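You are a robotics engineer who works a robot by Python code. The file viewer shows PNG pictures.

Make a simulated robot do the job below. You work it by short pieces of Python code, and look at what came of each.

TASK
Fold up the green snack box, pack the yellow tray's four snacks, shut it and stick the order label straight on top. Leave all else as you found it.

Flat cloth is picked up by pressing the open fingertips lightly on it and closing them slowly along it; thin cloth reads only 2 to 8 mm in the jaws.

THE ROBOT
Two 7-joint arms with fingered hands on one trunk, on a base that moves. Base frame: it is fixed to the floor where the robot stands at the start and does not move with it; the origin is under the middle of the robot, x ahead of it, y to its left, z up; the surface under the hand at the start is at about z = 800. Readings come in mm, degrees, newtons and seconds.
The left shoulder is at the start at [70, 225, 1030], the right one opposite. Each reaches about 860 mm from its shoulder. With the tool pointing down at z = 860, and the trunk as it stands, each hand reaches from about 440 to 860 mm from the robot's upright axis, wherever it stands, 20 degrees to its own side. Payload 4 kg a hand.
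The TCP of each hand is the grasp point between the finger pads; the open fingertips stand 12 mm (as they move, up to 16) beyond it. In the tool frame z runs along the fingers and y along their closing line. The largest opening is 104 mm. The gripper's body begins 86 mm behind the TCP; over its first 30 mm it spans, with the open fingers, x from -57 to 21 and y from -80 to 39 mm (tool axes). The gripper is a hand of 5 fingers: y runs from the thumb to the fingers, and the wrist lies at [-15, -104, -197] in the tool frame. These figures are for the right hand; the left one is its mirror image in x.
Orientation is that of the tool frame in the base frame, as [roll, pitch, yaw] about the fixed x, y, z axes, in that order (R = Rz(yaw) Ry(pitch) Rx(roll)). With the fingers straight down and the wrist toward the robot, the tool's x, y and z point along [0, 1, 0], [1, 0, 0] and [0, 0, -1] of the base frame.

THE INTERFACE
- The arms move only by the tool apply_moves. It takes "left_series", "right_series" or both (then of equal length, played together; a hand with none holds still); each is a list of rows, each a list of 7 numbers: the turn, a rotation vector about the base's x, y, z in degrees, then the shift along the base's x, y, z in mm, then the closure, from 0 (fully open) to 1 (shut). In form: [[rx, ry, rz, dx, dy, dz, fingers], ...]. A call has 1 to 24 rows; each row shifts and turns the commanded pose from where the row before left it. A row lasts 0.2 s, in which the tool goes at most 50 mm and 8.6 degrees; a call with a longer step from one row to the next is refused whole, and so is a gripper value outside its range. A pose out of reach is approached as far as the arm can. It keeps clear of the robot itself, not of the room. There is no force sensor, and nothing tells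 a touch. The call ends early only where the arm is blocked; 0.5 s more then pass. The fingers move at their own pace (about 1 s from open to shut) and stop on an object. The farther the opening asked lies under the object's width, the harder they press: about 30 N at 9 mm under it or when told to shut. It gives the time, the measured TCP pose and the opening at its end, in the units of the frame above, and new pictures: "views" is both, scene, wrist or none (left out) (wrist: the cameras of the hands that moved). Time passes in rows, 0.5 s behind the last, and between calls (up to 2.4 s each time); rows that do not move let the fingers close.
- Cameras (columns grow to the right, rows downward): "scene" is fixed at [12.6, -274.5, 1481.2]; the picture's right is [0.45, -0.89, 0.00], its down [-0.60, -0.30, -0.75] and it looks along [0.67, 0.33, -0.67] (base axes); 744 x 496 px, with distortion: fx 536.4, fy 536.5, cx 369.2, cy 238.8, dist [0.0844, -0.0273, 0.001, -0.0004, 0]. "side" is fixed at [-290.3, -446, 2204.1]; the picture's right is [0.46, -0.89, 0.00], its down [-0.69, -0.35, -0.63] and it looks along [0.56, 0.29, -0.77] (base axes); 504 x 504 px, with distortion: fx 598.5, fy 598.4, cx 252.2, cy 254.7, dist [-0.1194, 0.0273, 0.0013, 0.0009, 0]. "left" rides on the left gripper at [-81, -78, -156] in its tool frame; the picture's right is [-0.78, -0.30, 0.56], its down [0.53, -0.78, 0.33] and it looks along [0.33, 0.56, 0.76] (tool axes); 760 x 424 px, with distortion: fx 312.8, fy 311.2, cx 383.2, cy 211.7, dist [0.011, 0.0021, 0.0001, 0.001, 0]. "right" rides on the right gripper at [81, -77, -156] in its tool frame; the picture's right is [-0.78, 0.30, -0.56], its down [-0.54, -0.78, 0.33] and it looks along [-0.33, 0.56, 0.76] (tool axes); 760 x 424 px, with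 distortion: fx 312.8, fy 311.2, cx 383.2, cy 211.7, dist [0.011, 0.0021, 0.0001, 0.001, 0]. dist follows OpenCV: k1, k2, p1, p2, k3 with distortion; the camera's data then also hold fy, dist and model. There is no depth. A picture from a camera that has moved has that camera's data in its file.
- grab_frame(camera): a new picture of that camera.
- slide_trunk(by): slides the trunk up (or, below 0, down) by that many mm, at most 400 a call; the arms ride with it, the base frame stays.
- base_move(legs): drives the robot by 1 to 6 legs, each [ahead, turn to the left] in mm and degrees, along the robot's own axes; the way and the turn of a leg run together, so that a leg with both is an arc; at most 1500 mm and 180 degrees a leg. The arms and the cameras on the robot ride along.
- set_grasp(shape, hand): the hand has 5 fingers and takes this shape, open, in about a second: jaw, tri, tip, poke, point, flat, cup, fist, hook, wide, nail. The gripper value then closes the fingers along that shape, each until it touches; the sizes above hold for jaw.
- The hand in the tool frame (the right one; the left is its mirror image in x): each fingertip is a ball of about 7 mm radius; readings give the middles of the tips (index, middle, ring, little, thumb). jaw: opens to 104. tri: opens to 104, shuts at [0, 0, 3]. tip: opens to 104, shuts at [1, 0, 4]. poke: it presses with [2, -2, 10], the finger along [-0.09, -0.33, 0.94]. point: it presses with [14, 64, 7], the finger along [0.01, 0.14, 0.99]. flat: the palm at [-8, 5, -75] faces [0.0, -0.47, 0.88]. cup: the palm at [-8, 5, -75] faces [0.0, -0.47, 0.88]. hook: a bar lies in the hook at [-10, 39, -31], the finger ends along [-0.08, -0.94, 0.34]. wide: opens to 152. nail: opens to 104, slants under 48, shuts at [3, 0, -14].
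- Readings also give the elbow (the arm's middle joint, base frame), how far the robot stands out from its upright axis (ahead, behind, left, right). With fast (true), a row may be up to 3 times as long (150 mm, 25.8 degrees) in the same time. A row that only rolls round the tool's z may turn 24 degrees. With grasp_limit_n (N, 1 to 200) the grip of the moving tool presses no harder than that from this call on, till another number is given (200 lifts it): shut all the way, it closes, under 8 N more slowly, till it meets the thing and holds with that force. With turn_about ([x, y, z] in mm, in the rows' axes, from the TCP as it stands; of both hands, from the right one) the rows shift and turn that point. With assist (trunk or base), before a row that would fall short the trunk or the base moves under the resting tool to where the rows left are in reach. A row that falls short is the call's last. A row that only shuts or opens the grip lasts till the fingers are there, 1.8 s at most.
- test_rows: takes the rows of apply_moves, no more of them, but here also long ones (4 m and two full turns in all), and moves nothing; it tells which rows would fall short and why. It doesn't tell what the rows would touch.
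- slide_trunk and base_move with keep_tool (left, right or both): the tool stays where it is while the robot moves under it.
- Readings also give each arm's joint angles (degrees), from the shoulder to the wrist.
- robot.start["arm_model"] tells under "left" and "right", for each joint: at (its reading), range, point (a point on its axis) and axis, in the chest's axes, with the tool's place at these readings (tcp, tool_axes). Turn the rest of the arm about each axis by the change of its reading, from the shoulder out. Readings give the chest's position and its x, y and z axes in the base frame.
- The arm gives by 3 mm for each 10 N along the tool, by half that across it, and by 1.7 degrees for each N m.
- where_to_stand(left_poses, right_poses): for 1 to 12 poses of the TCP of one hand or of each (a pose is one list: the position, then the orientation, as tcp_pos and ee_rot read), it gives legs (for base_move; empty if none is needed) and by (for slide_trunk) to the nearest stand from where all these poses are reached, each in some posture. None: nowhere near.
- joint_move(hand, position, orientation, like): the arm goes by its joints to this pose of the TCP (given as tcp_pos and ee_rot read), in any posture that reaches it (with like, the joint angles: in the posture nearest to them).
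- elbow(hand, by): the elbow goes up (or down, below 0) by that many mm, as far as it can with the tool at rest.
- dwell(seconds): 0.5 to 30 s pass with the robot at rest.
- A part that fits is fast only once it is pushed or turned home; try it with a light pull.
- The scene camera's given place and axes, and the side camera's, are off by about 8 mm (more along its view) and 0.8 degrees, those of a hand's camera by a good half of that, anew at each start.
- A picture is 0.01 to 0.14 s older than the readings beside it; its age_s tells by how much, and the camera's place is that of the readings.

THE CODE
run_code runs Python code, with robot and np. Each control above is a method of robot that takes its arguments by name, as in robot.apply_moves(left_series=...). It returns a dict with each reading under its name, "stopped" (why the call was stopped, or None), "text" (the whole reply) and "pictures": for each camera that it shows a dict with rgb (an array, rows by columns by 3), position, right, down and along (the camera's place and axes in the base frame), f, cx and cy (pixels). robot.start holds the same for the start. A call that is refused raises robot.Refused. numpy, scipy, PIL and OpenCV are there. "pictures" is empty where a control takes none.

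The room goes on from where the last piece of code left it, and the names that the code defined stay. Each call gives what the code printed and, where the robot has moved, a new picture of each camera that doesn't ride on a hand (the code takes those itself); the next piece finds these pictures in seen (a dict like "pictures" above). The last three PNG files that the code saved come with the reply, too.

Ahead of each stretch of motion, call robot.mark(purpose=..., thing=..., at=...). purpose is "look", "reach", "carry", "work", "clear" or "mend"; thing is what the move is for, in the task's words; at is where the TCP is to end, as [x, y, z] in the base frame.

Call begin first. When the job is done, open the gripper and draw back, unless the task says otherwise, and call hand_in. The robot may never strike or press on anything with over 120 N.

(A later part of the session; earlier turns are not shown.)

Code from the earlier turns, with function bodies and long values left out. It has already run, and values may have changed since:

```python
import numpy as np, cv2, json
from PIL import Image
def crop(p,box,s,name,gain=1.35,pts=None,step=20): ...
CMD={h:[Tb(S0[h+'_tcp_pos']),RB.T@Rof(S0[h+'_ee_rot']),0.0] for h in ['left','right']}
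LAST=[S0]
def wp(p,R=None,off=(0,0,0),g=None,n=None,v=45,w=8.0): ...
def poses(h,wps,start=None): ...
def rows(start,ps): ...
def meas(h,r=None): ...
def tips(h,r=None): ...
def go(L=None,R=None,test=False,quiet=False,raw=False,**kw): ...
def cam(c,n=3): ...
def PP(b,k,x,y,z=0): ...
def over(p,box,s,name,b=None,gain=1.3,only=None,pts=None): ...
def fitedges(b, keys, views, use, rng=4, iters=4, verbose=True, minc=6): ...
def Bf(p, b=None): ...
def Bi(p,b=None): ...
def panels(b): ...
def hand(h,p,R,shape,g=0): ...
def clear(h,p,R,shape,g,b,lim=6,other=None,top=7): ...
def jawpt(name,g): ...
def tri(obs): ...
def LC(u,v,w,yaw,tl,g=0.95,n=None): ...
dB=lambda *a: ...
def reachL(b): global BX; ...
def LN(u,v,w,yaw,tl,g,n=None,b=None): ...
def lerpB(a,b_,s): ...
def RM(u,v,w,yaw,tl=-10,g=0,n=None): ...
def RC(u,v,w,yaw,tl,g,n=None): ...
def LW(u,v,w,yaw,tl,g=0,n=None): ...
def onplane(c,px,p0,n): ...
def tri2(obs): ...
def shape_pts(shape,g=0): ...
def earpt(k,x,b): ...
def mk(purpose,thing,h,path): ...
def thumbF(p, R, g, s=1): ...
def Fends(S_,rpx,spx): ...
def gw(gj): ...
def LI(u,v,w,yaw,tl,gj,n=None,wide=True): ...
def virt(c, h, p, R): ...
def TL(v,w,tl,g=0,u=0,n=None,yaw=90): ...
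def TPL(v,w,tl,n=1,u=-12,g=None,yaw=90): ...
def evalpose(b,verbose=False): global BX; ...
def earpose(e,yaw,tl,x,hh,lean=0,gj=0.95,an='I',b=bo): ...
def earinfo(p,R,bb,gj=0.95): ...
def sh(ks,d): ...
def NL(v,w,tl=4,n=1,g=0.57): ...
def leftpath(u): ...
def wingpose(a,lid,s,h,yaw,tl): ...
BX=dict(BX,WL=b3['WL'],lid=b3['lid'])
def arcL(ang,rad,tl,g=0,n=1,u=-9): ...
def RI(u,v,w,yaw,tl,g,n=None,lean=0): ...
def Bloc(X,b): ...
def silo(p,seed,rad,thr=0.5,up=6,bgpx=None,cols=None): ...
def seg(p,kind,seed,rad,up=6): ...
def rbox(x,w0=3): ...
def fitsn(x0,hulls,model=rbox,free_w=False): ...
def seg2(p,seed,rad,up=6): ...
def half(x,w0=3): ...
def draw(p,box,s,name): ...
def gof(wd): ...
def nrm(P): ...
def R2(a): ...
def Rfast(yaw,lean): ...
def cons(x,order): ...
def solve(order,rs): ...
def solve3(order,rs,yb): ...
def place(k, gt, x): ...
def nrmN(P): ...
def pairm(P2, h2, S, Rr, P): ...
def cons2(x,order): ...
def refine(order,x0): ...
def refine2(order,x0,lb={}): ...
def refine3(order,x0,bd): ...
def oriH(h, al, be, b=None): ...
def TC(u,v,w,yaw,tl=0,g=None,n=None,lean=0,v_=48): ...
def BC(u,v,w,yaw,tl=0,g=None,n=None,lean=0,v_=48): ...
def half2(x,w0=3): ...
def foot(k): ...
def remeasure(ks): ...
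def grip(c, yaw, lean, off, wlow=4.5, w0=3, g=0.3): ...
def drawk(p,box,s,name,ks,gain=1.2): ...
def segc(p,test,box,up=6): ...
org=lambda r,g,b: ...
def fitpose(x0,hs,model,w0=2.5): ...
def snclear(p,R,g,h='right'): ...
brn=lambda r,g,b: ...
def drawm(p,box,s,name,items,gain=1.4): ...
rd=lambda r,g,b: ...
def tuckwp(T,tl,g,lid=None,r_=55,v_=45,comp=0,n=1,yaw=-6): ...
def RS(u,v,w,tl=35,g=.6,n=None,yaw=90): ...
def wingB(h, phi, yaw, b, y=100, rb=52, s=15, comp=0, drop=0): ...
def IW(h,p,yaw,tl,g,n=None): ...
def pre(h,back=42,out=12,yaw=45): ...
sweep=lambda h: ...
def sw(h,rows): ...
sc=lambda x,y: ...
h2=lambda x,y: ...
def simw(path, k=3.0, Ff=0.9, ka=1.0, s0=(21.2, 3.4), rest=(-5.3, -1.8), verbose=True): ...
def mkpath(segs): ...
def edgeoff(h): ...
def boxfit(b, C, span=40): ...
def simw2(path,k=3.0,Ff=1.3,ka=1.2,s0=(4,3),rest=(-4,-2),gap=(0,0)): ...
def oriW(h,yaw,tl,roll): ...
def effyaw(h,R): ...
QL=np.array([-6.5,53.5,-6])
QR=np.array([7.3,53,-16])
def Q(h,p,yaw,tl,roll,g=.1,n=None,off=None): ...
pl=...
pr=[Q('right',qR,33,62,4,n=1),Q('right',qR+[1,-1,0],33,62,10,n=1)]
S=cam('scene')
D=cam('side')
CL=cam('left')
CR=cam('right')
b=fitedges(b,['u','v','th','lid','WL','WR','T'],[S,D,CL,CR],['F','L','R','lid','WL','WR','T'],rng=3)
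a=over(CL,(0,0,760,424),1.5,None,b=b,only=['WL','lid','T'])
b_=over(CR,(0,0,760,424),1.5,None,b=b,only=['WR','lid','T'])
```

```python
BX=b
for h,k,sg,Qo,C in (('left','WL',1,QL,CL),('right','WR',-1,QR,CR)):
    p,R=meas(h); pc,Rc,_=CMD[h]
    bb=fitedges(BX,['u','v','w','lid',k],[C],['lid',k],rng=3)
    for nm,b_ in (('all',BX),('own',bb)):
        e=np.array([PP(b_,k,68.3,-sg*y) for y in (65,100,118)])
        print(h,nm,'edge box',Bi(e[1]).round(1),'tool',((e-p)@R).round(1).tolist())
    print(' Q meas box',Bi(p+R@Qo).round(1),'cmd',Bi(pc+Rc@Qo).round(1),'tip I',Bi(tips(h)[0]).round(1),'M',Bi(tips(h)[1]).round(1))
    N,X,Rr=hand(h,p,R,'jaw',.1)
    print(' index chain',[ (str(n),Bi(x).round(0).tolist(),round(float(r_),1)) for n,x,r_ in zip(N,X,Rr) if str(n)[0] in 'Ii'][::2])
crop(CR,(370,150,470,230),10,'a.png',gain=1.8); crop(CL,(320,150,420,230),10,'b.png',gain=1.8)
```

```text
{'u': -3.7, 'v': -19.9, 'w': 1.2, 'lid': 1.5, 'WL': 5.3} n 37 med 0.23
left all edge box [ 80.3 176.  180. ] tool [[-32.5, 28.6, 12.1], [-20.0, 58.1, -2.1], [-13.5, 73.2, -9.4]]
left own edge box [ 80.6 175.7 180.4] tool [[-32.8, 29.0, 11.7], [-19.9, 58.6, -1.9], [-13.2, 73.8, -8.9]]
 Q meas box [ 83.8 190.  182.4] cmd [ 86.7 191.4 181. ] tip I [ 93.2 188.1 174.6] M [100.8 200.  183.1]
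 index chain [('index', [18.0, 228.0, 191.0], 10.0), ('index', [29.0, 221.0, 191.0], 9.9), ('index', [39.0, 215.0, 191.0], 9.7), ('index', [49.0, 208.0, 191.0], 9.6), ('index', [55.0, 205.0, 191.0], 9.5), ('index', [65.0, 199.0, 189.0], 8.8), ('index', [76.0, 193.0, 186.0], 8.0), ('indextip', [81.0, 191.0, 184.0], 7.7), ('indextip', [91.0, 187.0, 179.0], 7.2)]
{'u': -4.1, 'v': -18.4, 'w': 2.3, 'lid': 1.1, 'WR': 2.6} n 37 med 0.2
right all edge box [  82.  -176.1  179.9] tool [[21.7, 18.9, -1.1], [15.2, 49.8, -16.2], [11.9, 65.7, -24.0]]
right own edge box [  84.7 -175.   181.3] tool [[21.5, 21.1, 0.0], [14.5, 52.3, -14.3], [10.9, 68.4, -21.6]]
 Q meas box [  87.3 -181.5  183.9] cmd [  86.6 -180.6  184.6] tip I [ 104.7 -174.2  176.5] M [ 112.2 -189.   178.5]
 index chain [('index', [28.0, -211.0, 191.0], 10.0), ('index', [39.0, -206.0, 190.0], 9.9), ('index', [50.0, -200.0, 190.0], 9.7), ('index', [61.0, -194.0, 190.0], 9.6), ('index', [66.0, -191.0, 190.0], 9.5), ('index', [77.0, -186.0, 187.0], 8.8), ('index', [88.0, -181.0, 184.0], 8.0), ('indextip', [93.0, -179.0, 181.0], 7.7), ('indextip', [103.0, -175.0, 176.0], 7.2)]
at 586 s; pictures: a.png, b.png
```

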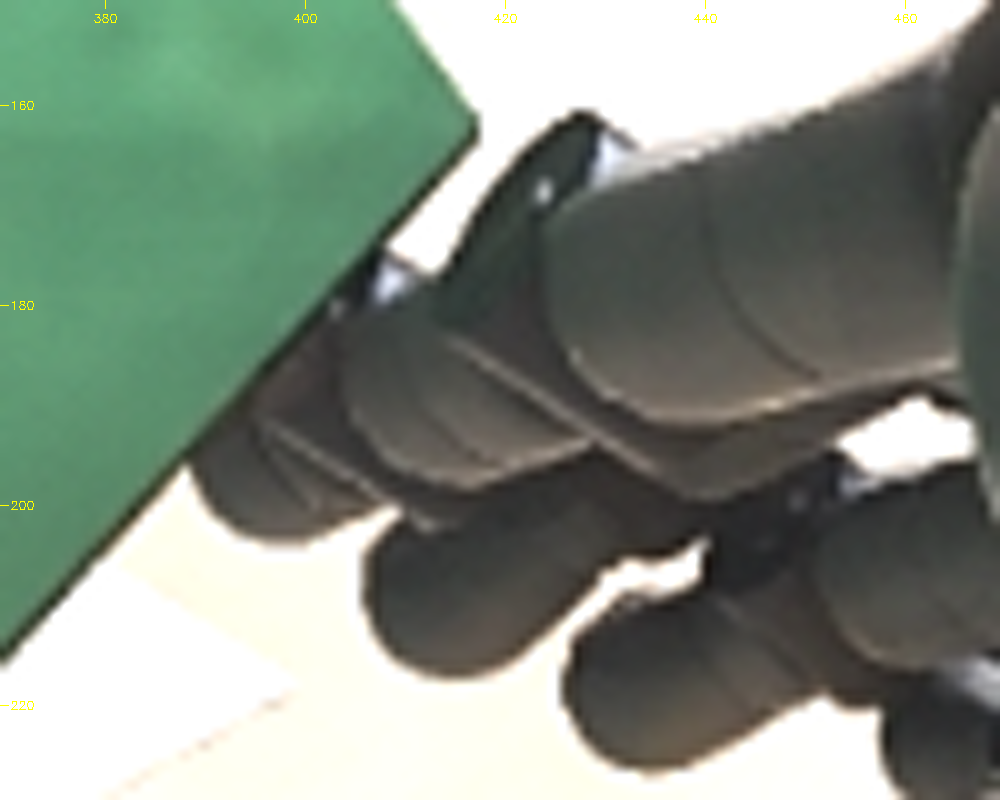

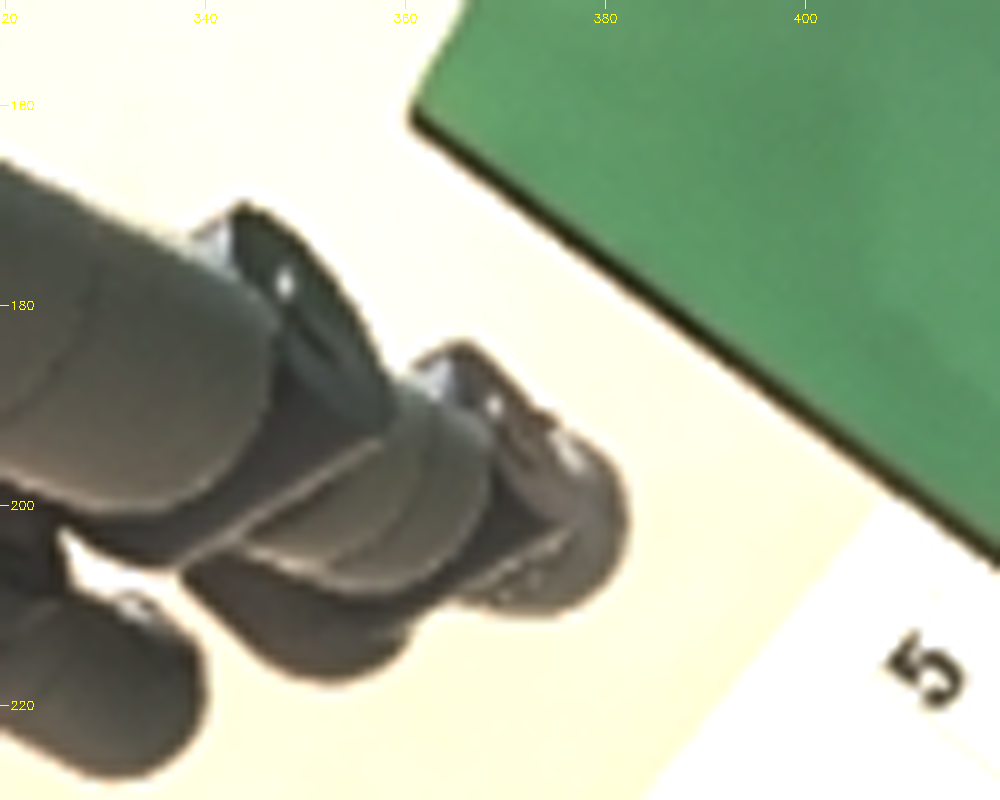

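```python
def qnow(h,Qo): 
    pc,Rc,_=CMD[h]; return Bi(pc+Rc@Qo)
BREF=dict(BX)
qL=qnow('left',QL)+[-0.5,-7,0]; qR=qnow('right',QR)
def Wq(h,q,R=None,g=None,n=1): return wp(Bf(q,BREF),R,off=QL if h=='left' else QR,g=g,n=n,v=48,w=8.4)
pl=[Wq('left',qL)]; pr=[Wq('right',qR)]
for f_,i_ in [(5,1.25),(5,1.25),(5.5,1.5),(5.5,1.5)]:
    qL=qL+[-f_,-i_,0]; qR=qR+[-f_,i_,0]; pl.append(Wq('left',qL)); pr.append(Wq('right',qR))
mk('work','lid wings of the snack box','left',pl)
r=go(L=pl,R=pr)
def look(b0,keys=('u','v','th','lid','WL','WR','T'),use=('F','L','R','lid','WL','WR','T'),save=True):
    global S,D,CL,CR
    S=cam('scene'); D=cam('side'); CL=cam('left'); CR=cam('right')
    b=fitedges(b0,list(keys),[S,D,CL,CR],list(use),rng=8,verbose=False)
    b=fitedges(b,list(keys),[S,D,CL,CR],list(use),rng=3)
    if save:
        over(S,(180,130,580,430),3,'a.png',b=b,only=['F','lid','WL','WR','T'])
        a=over(CL,(0,0,760,424),1.5,None,b=b,only=['WL','lid','T']); b_=over(CR,(0,0,760,424),1.5,None,b=b,only=['WR','lid','T'])
        Image.fromarray(np.vstack([a,b_])).save('b.png')
    return b
def edgerep(b):
    for h,k,sg,Qo in (('left','WL',1,QL),('right','WR',-1,QR)):
        p,R=meas(h); e=PP(b,k,68.3,-sg*102)
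        print(h,'edge ref',Bi(e,BREF).round(1),'tool',((e-p)@R).round(1),'Q',Bi(p+R@Qo,BREF).round(1))
b=look(dict(BX,WL=18,WR=18)); edgerep(b)
```

```text
t587.9 left tcp [-30.7 198.3 136.8] err [-0.4  0.5  0.9] rot [-0.1  0.1 -0. ] w 93.8 q [-8, 43, -2, 115, 134, -20, -108] elb [-552.  219.  107.] chest 1150.5
    tips [[-7.9, 171.7, 177.6], [-5.3, 187.9, 182.6], [-48.8, 219.6, 90.2]] tool [[-6.3, 53.3, 3.7], [10.8, 52.2, 3.3], [0.3, -54.2, 3.2]]
t587.9 right tcp [ 140.1 -170.6  132.5] err [ 1.8 -1.6  0.2] rot [0.1 0.  0.1] w 93.9 q [-4, 41, -11, 117, 126, -8, -94] elb [-184. -588.   98.] chest 1150.5
    tips [[145.6, -140.0, 176.4], [158.1, -149.2, 179.6], [133.5, -194.9, 83.4]] tool [[4.8, 53.4, 4.0], [-11.1, 53.5, 3.2], [0.4, -55.1, 2.1]]
{'u': -13.9, 'v': -16.9, 'th': 23.2, 'lid': 3.7, 'WL': 26.1, 'WR': 6.9, 'T': 54.5} n 869 med 0.49
left edge ref [ 48.4 174.8 182.3] tool [-19.4  53.1 -17.6] Q [ 65.1 179.6 181.9]
right edge ref [  63.  -170.8  181.9] tool [ 15.2  51.8 -14.8] Q [  66.5 -177.4  184.8]
at 588 s; pictures: scene, side, a.png, b.png
```

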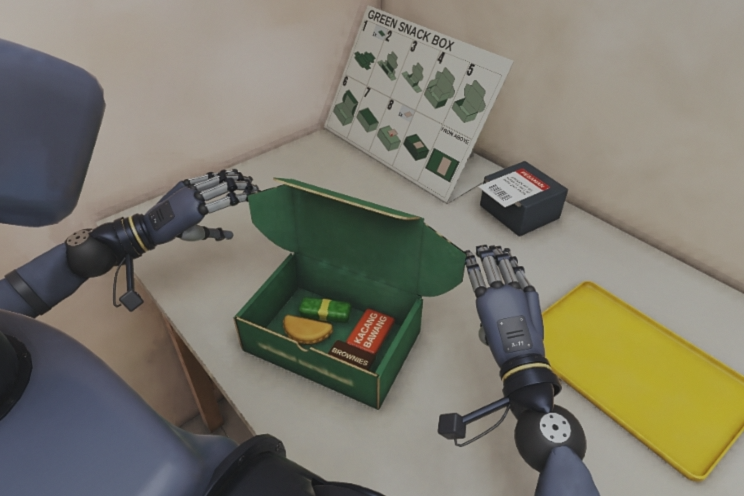

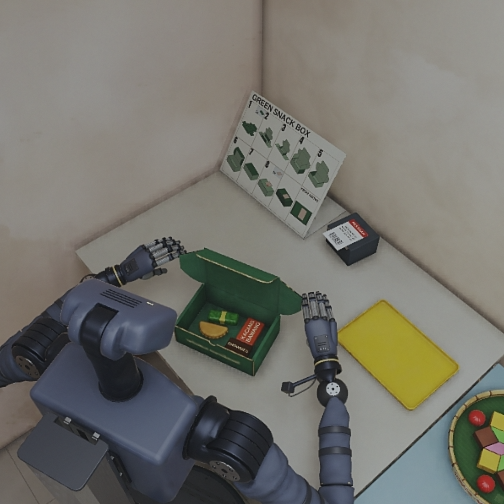

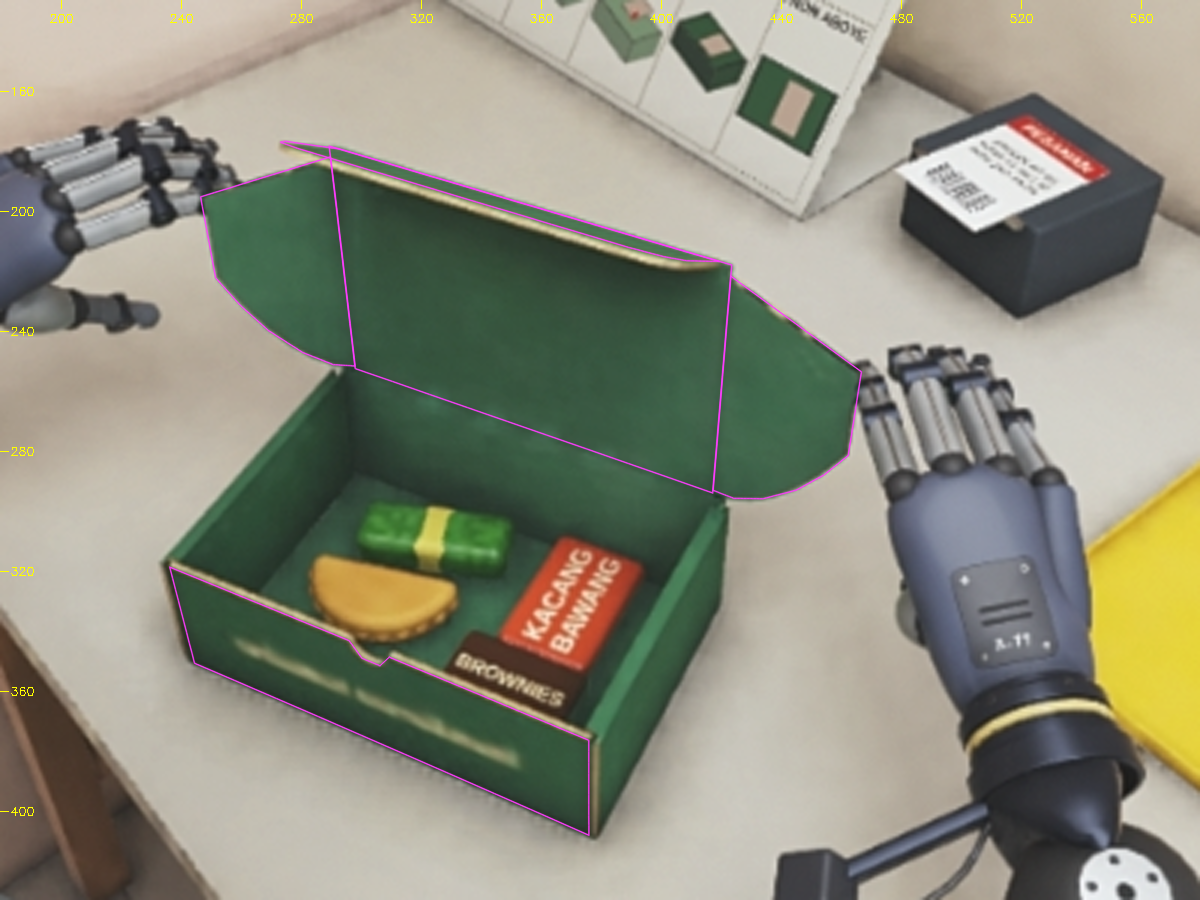

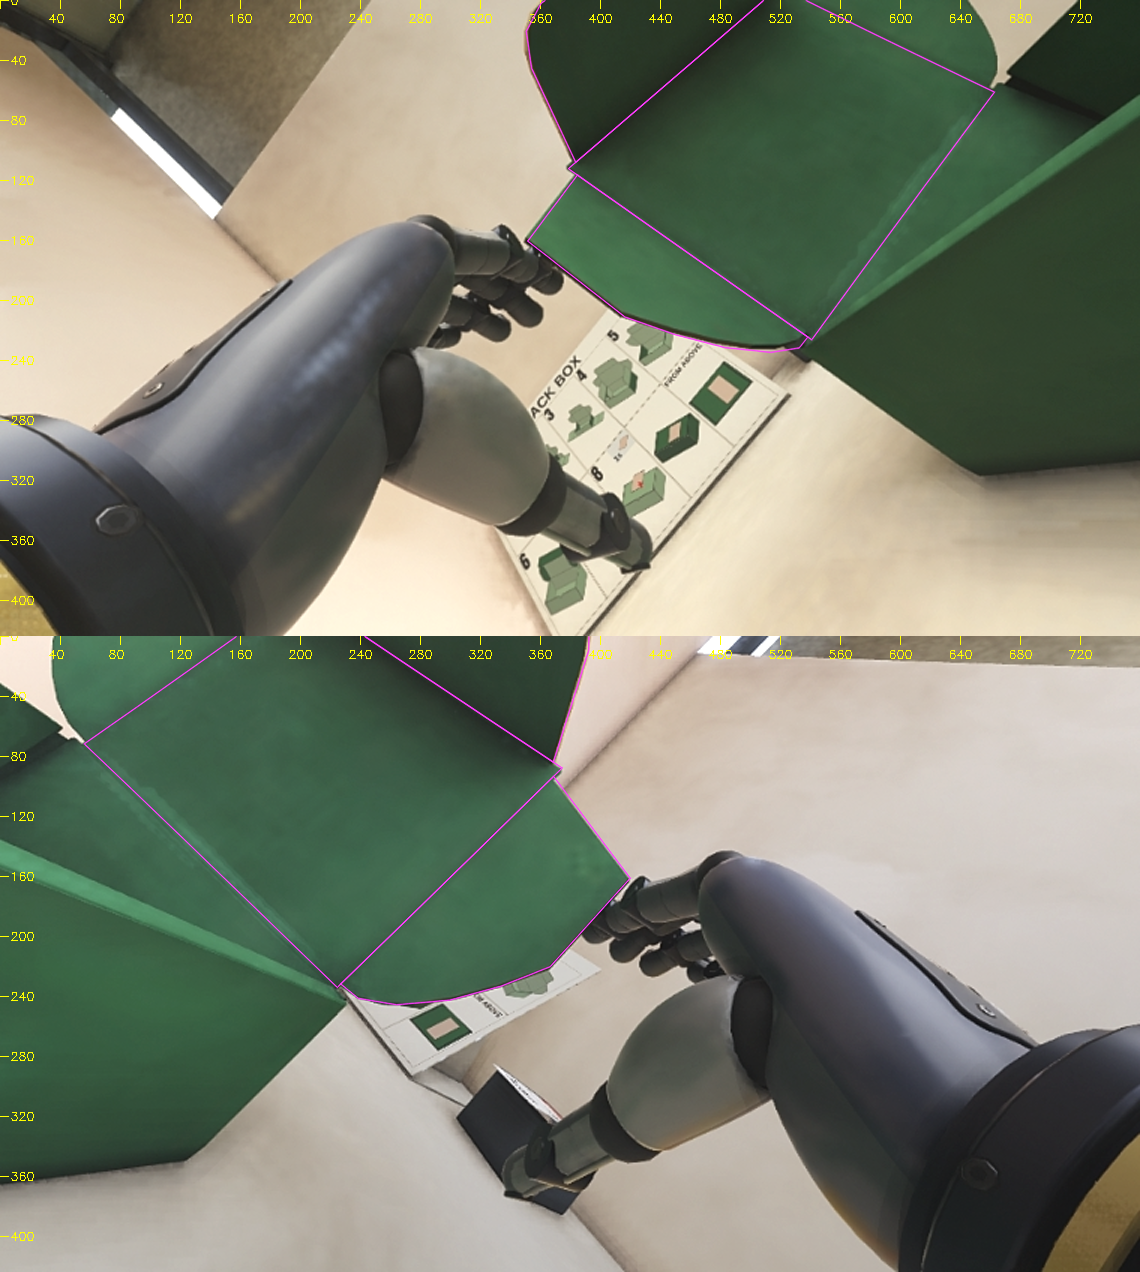

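```python
BX=b
print('box in ref',Bi(np.array([b['u'],b['v'],0]),BREF).round(1),round(b['th']-BREF['th'],1))
np.set_printoptions(suppress=True,linewidth=200)
for k in (1.5,2,3,4.5,7):
  for rest in ((-2,-2),(-2,-8)):
    o=simw2(mkpath([((-32,-2.5,-20.5,6.5),8)]),k=k,Ff=1.2,ka=1.2,s0=(5.7,4),rest=rest)
    print(k,rest,o[-1].round(1))
crop(CR,(370,140,470,220),10,'a.png',gain=1.8); crop(CL,(310,140,410,220),10,'b.png',gain=1.8)
over(CR,(180,190,300,270),9,'c.png',gain=2.2)
```

```text
box in ref [-10.4   6.6   0. ] -1.2
1.5 (-2, -2) [-7.7  0.7  1.8 21.8 19.2 61.  57.6  0.3]
1.5 (-2, -8) [-8.2  1.6  1.3 22.6 17.6 51.7 45.6  0.5]
2 (-2, -2) [-9.   0.6  1.8 20.6 18.1 32.8 31.9  0.9]
2 (-2, -8) [-9.8  1.9  1.1 21.8 15.5 26.4 26.4  1.1]
3 (-2, -2) [-12.1   0.4   1.8  17.8  15.3  14.4  16.1   2.1]
3 (-2, -8) [-14.3   2.1   0.8  18.6  10.7   9.6  13.    2.6]
4.5 (-2, -2) [-22.   -0.2   1.8   9.2   6.9   5.    8.1   4.6]
4.5 (-2, -8) [-24.8  -0.    1.6   7.4   4.    4.1   9.1   5.1]
7 (-2, -2) [-25.7  -0.5   1.9   5.7   4.1   4.5   8.5   5.2]
7 (-2, -8) [-25.8  -0.4   1.9   5.7   3.8   4.5   8.5   5.3]
at 588 s; pictures: a.png, b.png, c.png
```

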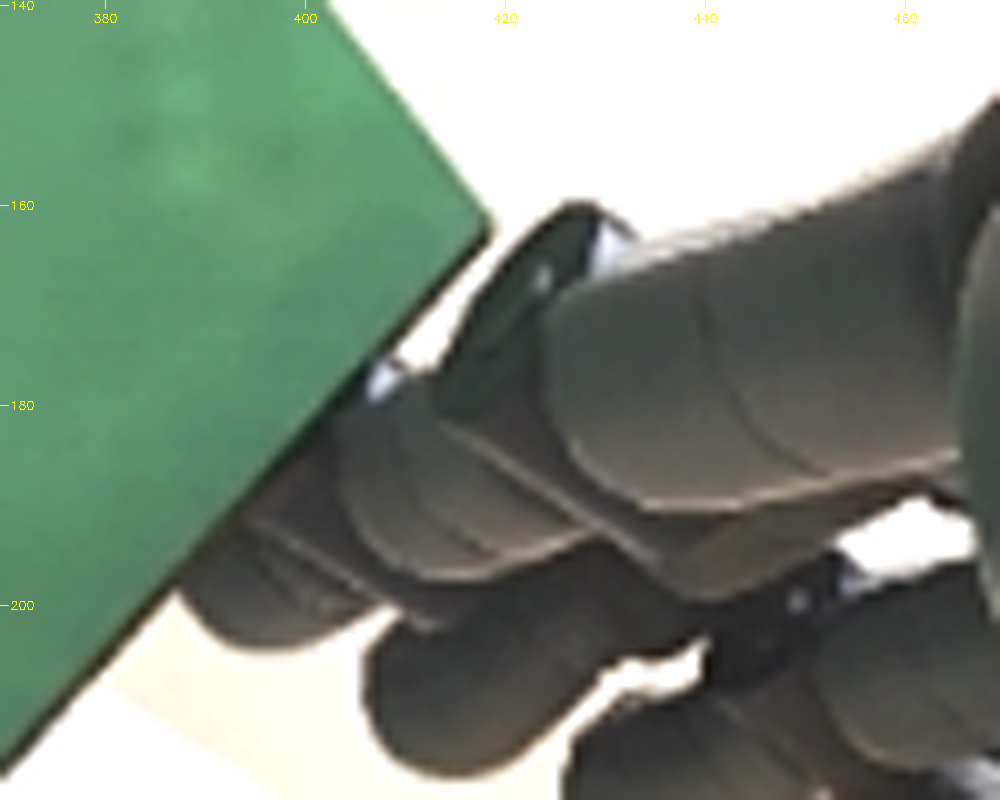

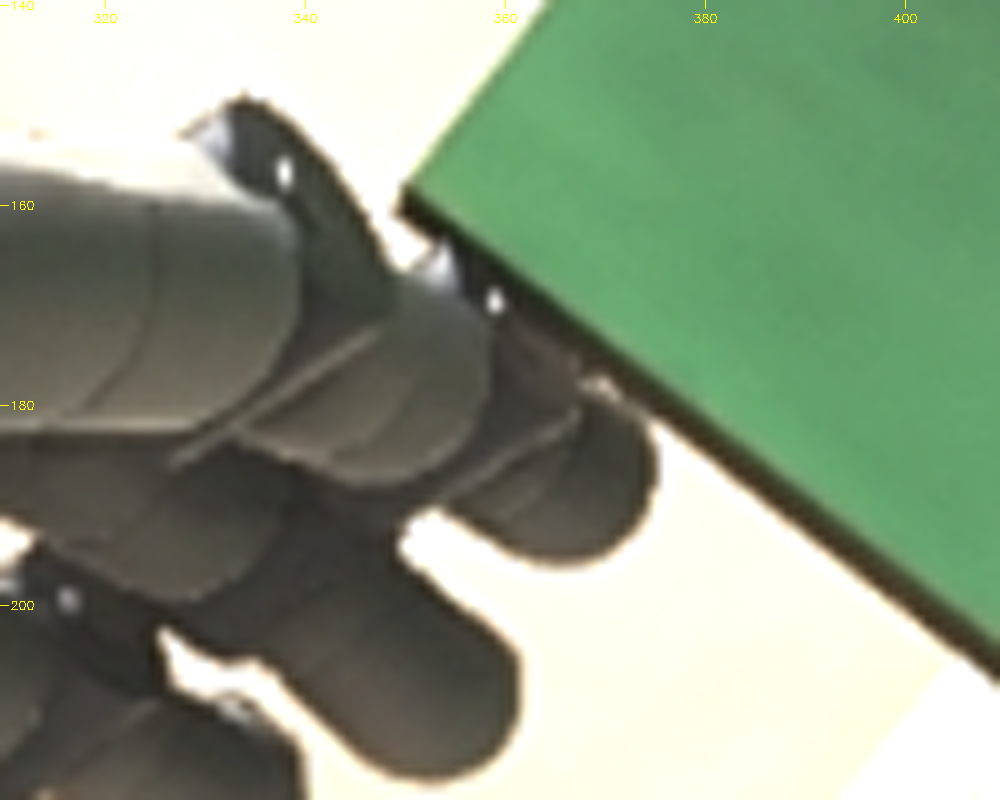

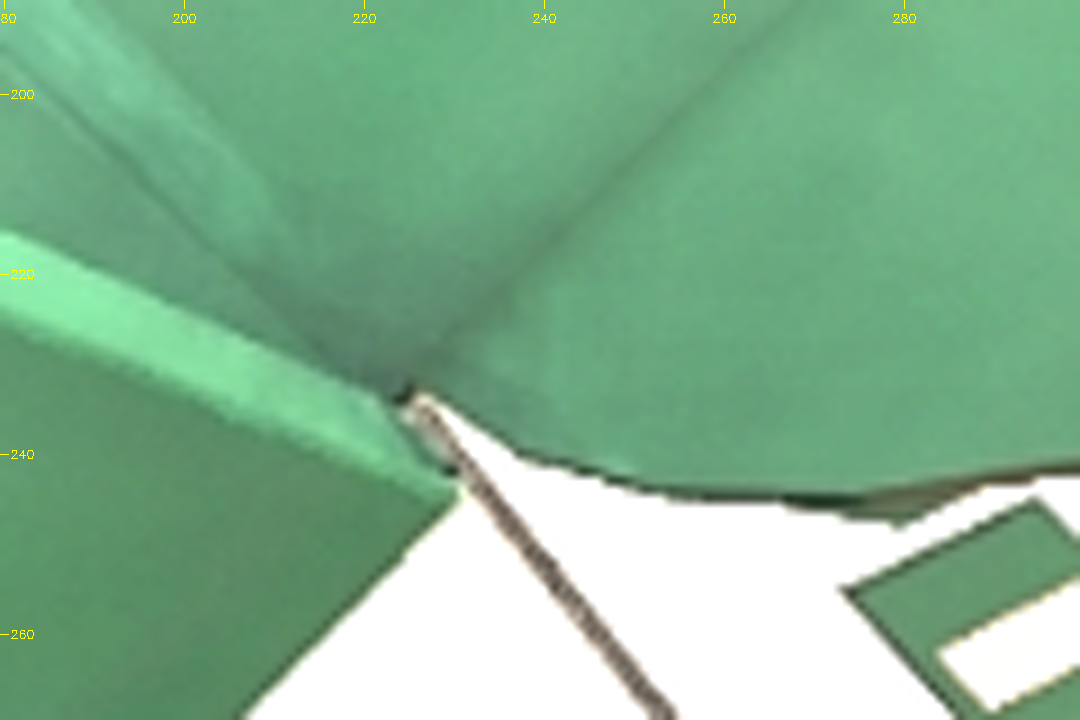

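```python
def chain(h,g):
    N,C,Rr=shape_pts('jaw',g)
    if h=='left': C=C*[-1,1,1]
    m=np.array([str(n).startswith('index') for n in N]); return C[m],Rr[m]
def qpt(h,g,s):
    C,Rr=chain(h,g); d=np.r_[0,np.cumsum(np.linalg.norm(np.diff(C[::-1],axis=0),axis=1))]
    return np.array([np.interp(s,d,C[::-1][:,i]) for i in range(3)]),C[-1]
def wingpath(h,b,steps,s=22,y=102,re=9.3,rf=8.4):
    # steps: (phi,R,g,dy,push); the edge pivots on the finger until the tip meets the face, then the tip stays on its spot
    k='WL' if h=='left' else 'WR'; sg=1 if h=='left' else -1; out=[]; info=[]
    for phi,R,g,dy,push in steps:
        bb=dict(b); bb[k]=phi; T=panels(bb)[0][k]; ex,ey,ez,o=T[:3,0],T[:3,1]*-sg,T[:3,2],T[:3,3]
        q,t=qpt(h,g,s); d=R@(t-q); f=np.array([d@ex,d@ez]); L_=np.linalg.norm(f); f/=L_
        beta=np.degrees(np.arctan2(-f[1],-f[0]))
        if beta>0:
            n=np.array([-f[1],f[0]]); n=n if n[1]<0 else -n; c=np.array([68.3,0])+re*n+L_*f
        else: c=np.array([68.3-L_,-rf])
        tip=o+c[0]*ex+c[1]*ez+(y+dy-8)*ey+np.array([0,0,0])+dB(0,-sg*push,0)
        out.append(wp(tip,R,off=t,g=g,n=None,v=48,w=8.4)); info.append((bb,beta,c))
    return out,info
def show(h,path,info,other=None):
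    q0=np.array(LAST[0][h+'_joints']) if h+'_joints' in LAST[0] else None
    for k,(bb,beta,c) in zip(path,info):
        R=k['R']; p=k['p']-R@k['off']; th_=p+R@(jawpt('T',k['g'])*([-1,1,1] if h=='left' else 1))
        print(round(bb['WL' if h=='left' else 'WR']),'beta',round(beta),'tip',Bi(k['p'],bb).round(0),'thumb',Bi(th_,bb).round(0),clear(h,p,R,'jaw',k['g'],bb))
print([k for k in LAST[0] if 'left' in k])
print('now tip',Bi(tips('left')[0]).round(1),'cmd',Bi(CMD['left'][0]+CMD['left'][1]@qpt('left',.1,22)[1]).round(1), qpt('left',.1,22))
O=lambda y,t,r: oriW('left',y,t,r)
st=[(26,CMD['left'][1],.1,0,0),(36,O(41,62,20),.1,-1,0),(46,O(42,62,19),.1,-2,0),(56,O(43,63,14),.08,-3,0),(65,O(44,64,7),.06,-4,0),(74,O(45,65,0),.04,-4,0),(83,O(45,67,-7),.02,-4,0),(92,O(45,68,-14),0,-4,0)]
pl,il=wingpath('left',BX,st); show('left',pl,il)
go(L=pl[1:],test=True);
```

```text
['left_tcp_pos', 'left_ee_rot', 'left_grip_width', 'left_shape', 'left_fingertips', 'left_joint angles', 'left_elbow', "left joints allow a turn about the tool's z of", 'trunk travel left (down, up)']
now tip [ 79.9 171.  177.6] cmd [ 79.7 170.5 177.5] (array([ -7.52540785,  52.43153908, -18.75159404]), array([-6. , 53.8,  3.1]))
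26 beta 41 tip [ 78. 170. 174.] thumb [ 59. 230.  86.] index/WL:0 indextip/WL:1
36 beta 29 tip [ 68. 163. 173.] thumb [ 51. 224.  85.] index/WL:0 indextip/WL:1
46 beta 17 tip [ 59. 155. 172.] thumb [ 42. 215.  84.] index/WL:0 indextip/WL:1
56 beta 3 tip [ 51. 143. 171.] thumb [ 32. 198.  78.] index/WL:0 indextip/WL:0
65 beta -11 tip [ 46. 136. 170.] thumb [ 21. 183.  71.] indextip/WL:0 index/WL:3
74 beta -25 tip [ 43. 129. 171.] thumb [ 12. 168.  67.] indextip/WL:0
83 beta -36 tip [ 40. 122. 171.] thumb [  4. 151.  64.] indextip/WL:0
92 beta -47 tip [ 39. 115. 171.] thumb [ -6. 135.  62.] indextip/WL:0
7 rows; every row is in reach
left fingertips at the last pose, as now bent (base frame): [[492.0, 134.0, 974.0], [503.0, 143.0, 963.0], [515.0, 156.0, 961.0], [516.0, 179.0, 964.0], [451.0, 151.0, 868.0]]
at 588 s; pictures: scene, side
```

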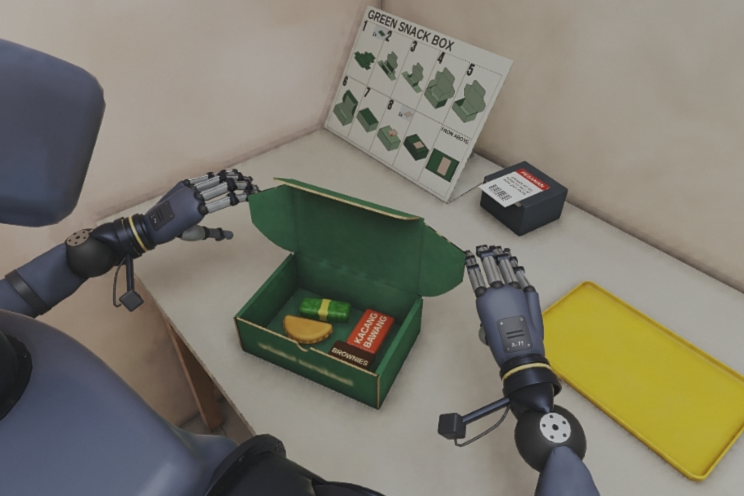

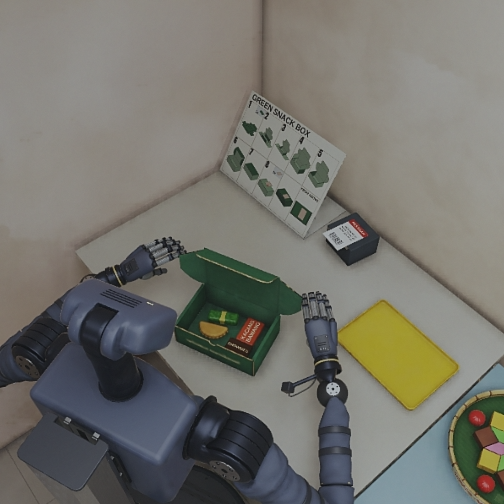

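```python
st=[(36,O(41,62,20),.1,2,0),(46,O(42,62,19),.1,1,0),(56,O(43,63,14),.08,0,0),(65,O(44,64,7),.06,-1,0)]
pl,il=wingpath('left',BX,st)
for k in pl: k['p']=k['p']+dB(1.5,0,0)
mk('work','left lid wing of the snack box','left',pl)
r=go(L=pl)
BREF=dict(BX)
b=look(dict(BX,WL=63)); edgerep(b); print('box in ref',Bi(np.array([b['u'],b['v'],0]),BREF).round(1),round(b['th']-BREF['th'],1))
```

```text
t589.5 left tcp [-46.2 146.4 126.6] err [-0.8 -0.1  1. ] rot [-0.2  0.  -0.2] w 95.5 q [-11, 41, -4, 116, 140, -24, -104] elb [-559.  206.   96.] chest 1149.9
    tips [[-24.1, 126.3, 175.8], [-18.4, 142.1, 175.6], [-65.8, 160.1, 74.8]] tool [[-5.7, 57.2, 2.9], [10.9, 55.3, 3.9], [0.2, -57.0, 2.1]]
{'u': -14.0, 'v': -16.6, 'th': 23.1, 'lid': 6.4, 'WL': 58.6, 'WR': 2.8, 'T': 54.3} n 917 med 0.46
left edge ref [ 22.6 143.8 180.1] tool [-15.9  51.9 -20.7] Q [ 39.5 141.6 176.2]
right edge ref [  77.  -176.1  181.6] tool [ 14.5  51.5 -15.4] Q [  80.8 -181.7  184.4]
box in ref [0.1 0.3 0. ] -0.1
at 590 s; pictures: scene, side, a.png, b.png
```

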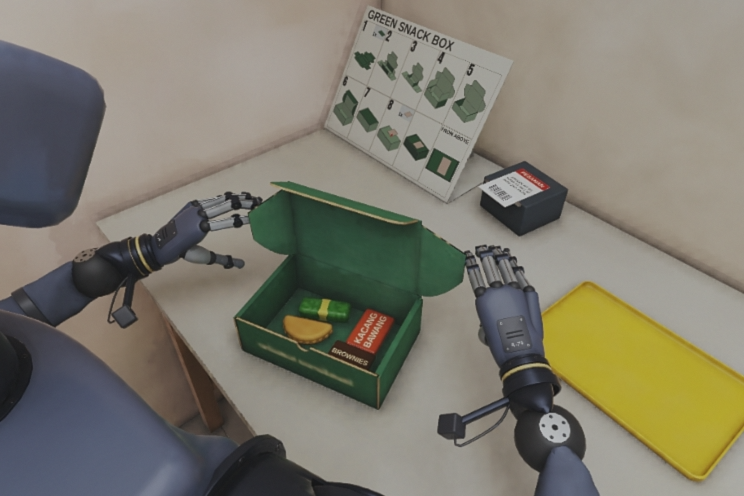

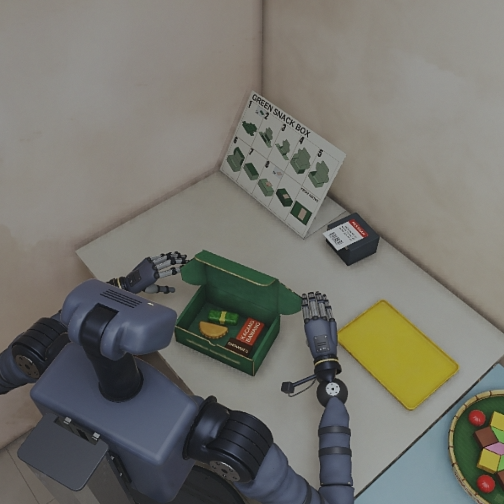

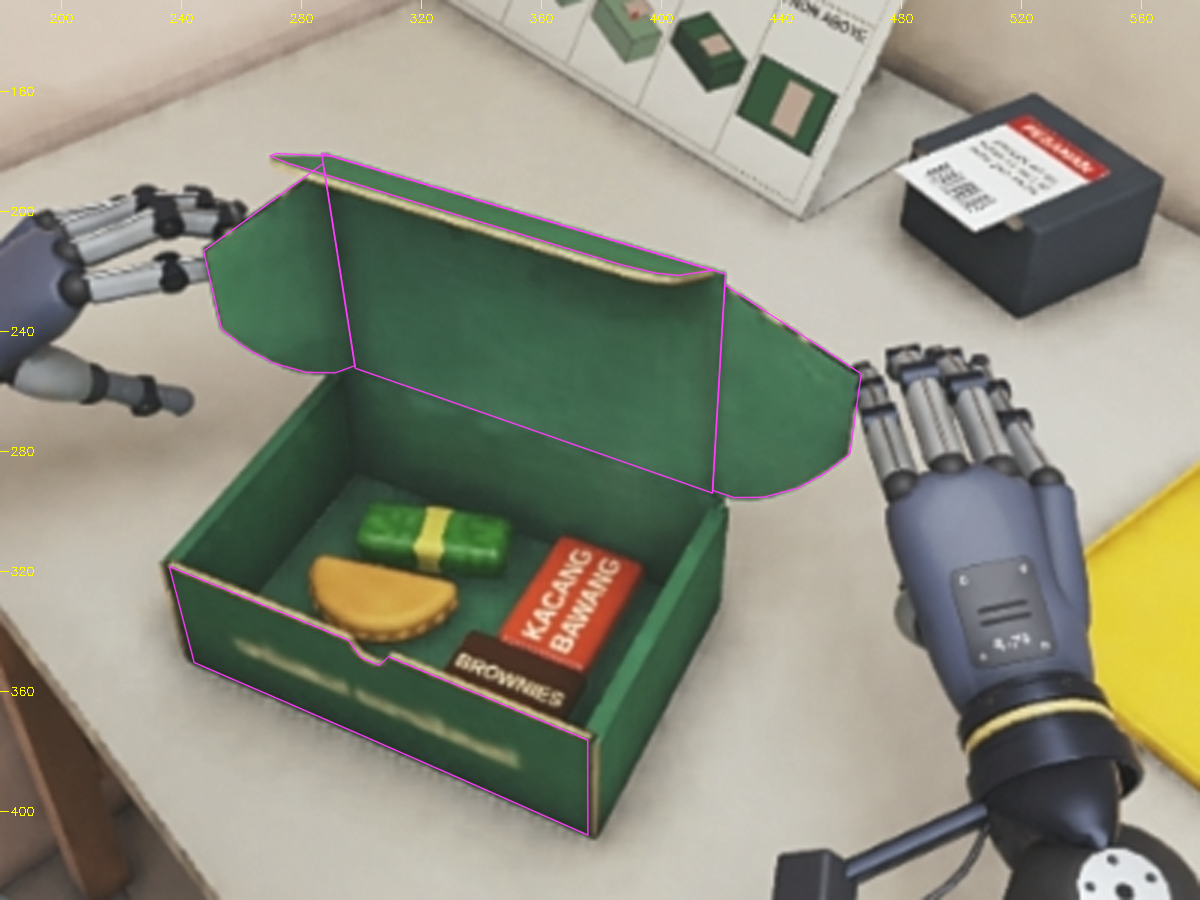

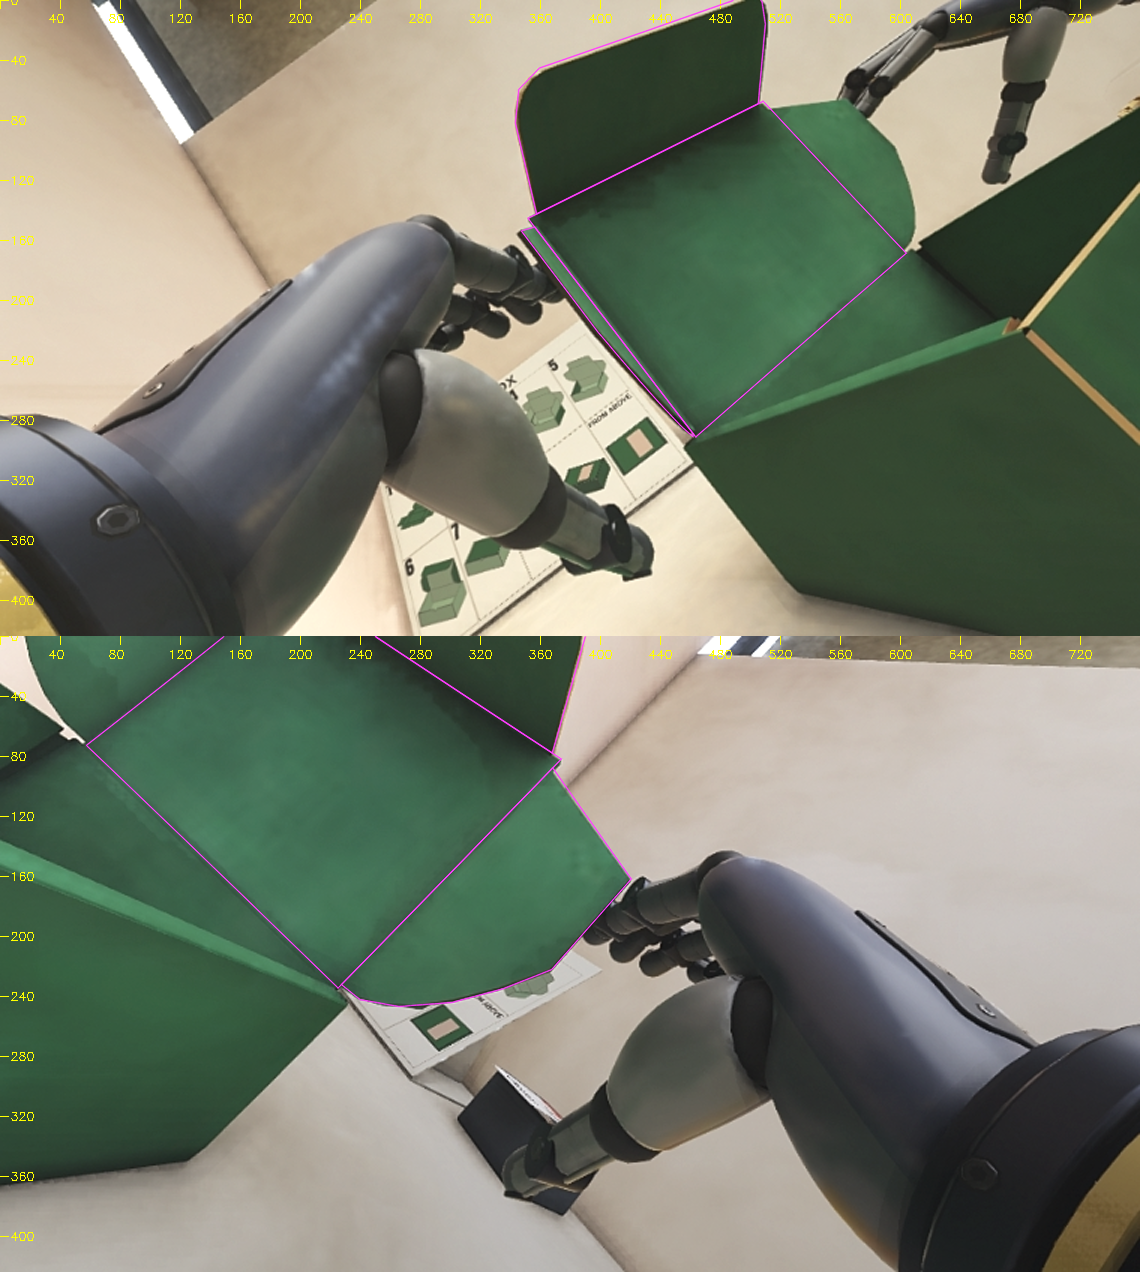

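```python
BX=b
def inpanel(b,k,X): T=panels(b)[0][k]; return (X-T[:3,3])@T[:3,:3]
tc=CMD['left'][0]+CMD['left'][1]@qpt('left',CMD['left'][2],22)[1]
print('tip in wing frame meas',inpanel(BX,'WL',tips('left')[0]).round(1),'cmd',inpanel(BX,'WL',tc).round(1))
def facepath(h,b,steps):
    # steps: (phi,lid,R,g,x,y,z): index tip centre in the wing's frame
    k='WL' if h=='left' else 'WR'; sg=1 if h=='left' else -1; out=[]; info=[]
    for phi,lid,R,g,x,y,z in steps:
        bb=dict(b,lid=lid); bb[k]=phi
        out.append(wp(PP(bb,k,x,-sg*y,z),R,off=qpt(h,g,22)[1],g=g,n=None,v=48,w=8.4)); info.append((bb,0,None))
    return out,info
x0,y0,z0=inpanel(BX,'WL',tc); y0=-y0
st=[(68,6.2,O(45,65,0),.04,x0,y0,z0),(77,6,O(45,66.5,-7),.02,x0,y0,z0),(85,5.7,O(45,68,-13.5),0,x0,y0,z0),(93,5.5,O(45,69,-19),0,x0,y0,z0)]
pl,il=facepath('left',BX,st); show('left',pl,il)
go(L=pl,test=True);
```

```text
tip in wing frame meas [ 43.2 -97.   -5.8] cmd [ 42.9 -94.7  -5.9]
68 beta 0 tip [ 44. 129. 174.] thumb [ 13. 169.  70.] indextip/WL:-2 index/WL:3
77 beta 0 tip [ 41. 123. 174.] thumb [  4. 153.  67.] indextip/WL:-2 index/WL:6
85 beta 0 tip [ 40. 118. 174.] thumb [ -4. 138.  65.] indextip/WL:-2
93 beta 0 tip [ 39. 112. 174.] thumb [-10. 125.  67.] indextip/WL:-2 thumbtip/L:-1 thumbtip/FL:2 thumbtip/Li:5
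4 rows; every row is in reach
left fingertips at the last pose, as now bent (base frame): [[494.0, 130.0, 974.0], [505.0, 139.0, 967.0], [516.0, 152.0, 963.0], [516.0, 174.0, 961.0], [446.0, 143.0, 871.0]]
at 590 s; pictures: scene, side
```

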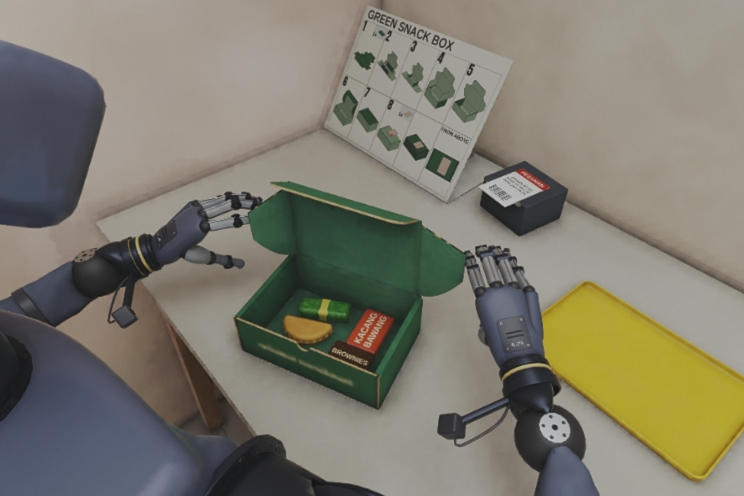

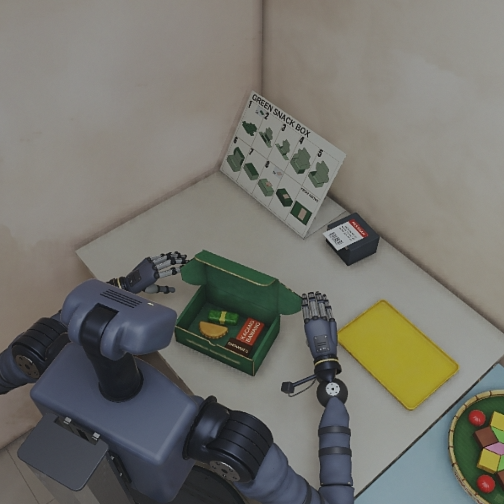

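```python
st=[(68,6.2,O(45,65,0),.04,41.5,y0,z0),(77,6,O(45,66.5,-7),.02,40,y0,z0),(85,5.7,O(45,68,-13.5),0,38.7,y0,z0),(93,5.5,O(45,69,-19),0,37.5,y0,z0)]
pl,il=facepath('left',BX,st)
mk('work','left lid wing of the snack box','left',pl)
r=go(L=pl)
BREF=dict(BX)
def rep(b):
    print('box in ref',Bi(np.array([b['u'],b['v'],0]),BREF).round(1),round(b['th']-BREF['th'],1))
    for h,k in (('left','WL'),('right','WR')):
        t=tips(h); print(h,'index in wing',inpanel(b,k,t[0]).round(1),'index box',Bi(t[0],b).round(1),'thumb box',Bi(t[-1],b).round(1))
b=look(dict(BX,WL=90)); edgerep(b); rep(b)
```

```text
t590.8 left tcp [-43.  106.3 123. ] err [-0.3  2.   2.5] rot [-0.5 -0.1  0. ] w 98.3 q [-10, 31, -6, 113, 140, -30, -85] elb [-545.  162.   67.] chest 1150.7
    tips [[-17.7, 106.3, 175.3], [-9.6, 119.2, 170.9], [-66.8, 99.1, 69.3]] tool [[-5.8, 57.7, 3.1], [10.0, 58.8, 4.1], [0.8, -59.1, 2.3]]
{'u': -18.7, 'v': -21.5, 'th': 24.0, 'lid': 2.9, 'WL': 90.0, 'WR': 6.3, 'T': 55.0} n 953 med 0.48
left edge ref [ 10.6 105.7 183.9] tool [-38.9  50.7 -10.2] Q [ 37.7 121.6 174.7]
right edge ref [  75.7 -177.3  182. ] tool [ 15.   50.9 -17.2] Q [  81.4 -182.4  184.5]
box in ref [-6.2 -2.6  0. ] 0.9
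left index in wing [ 33.7 -94.5  -8.3] index box [ 52.8 116.3 175.3] thumb box [  5.  129.8  69.3]
right index in wing [ 63.4  97.8 -22.5] index box [ 102.1 -173.5  177. ] thumb box [  68.9 -220.    83.1]
at 591 s; pictures: scene, side, a.png, b.png
```

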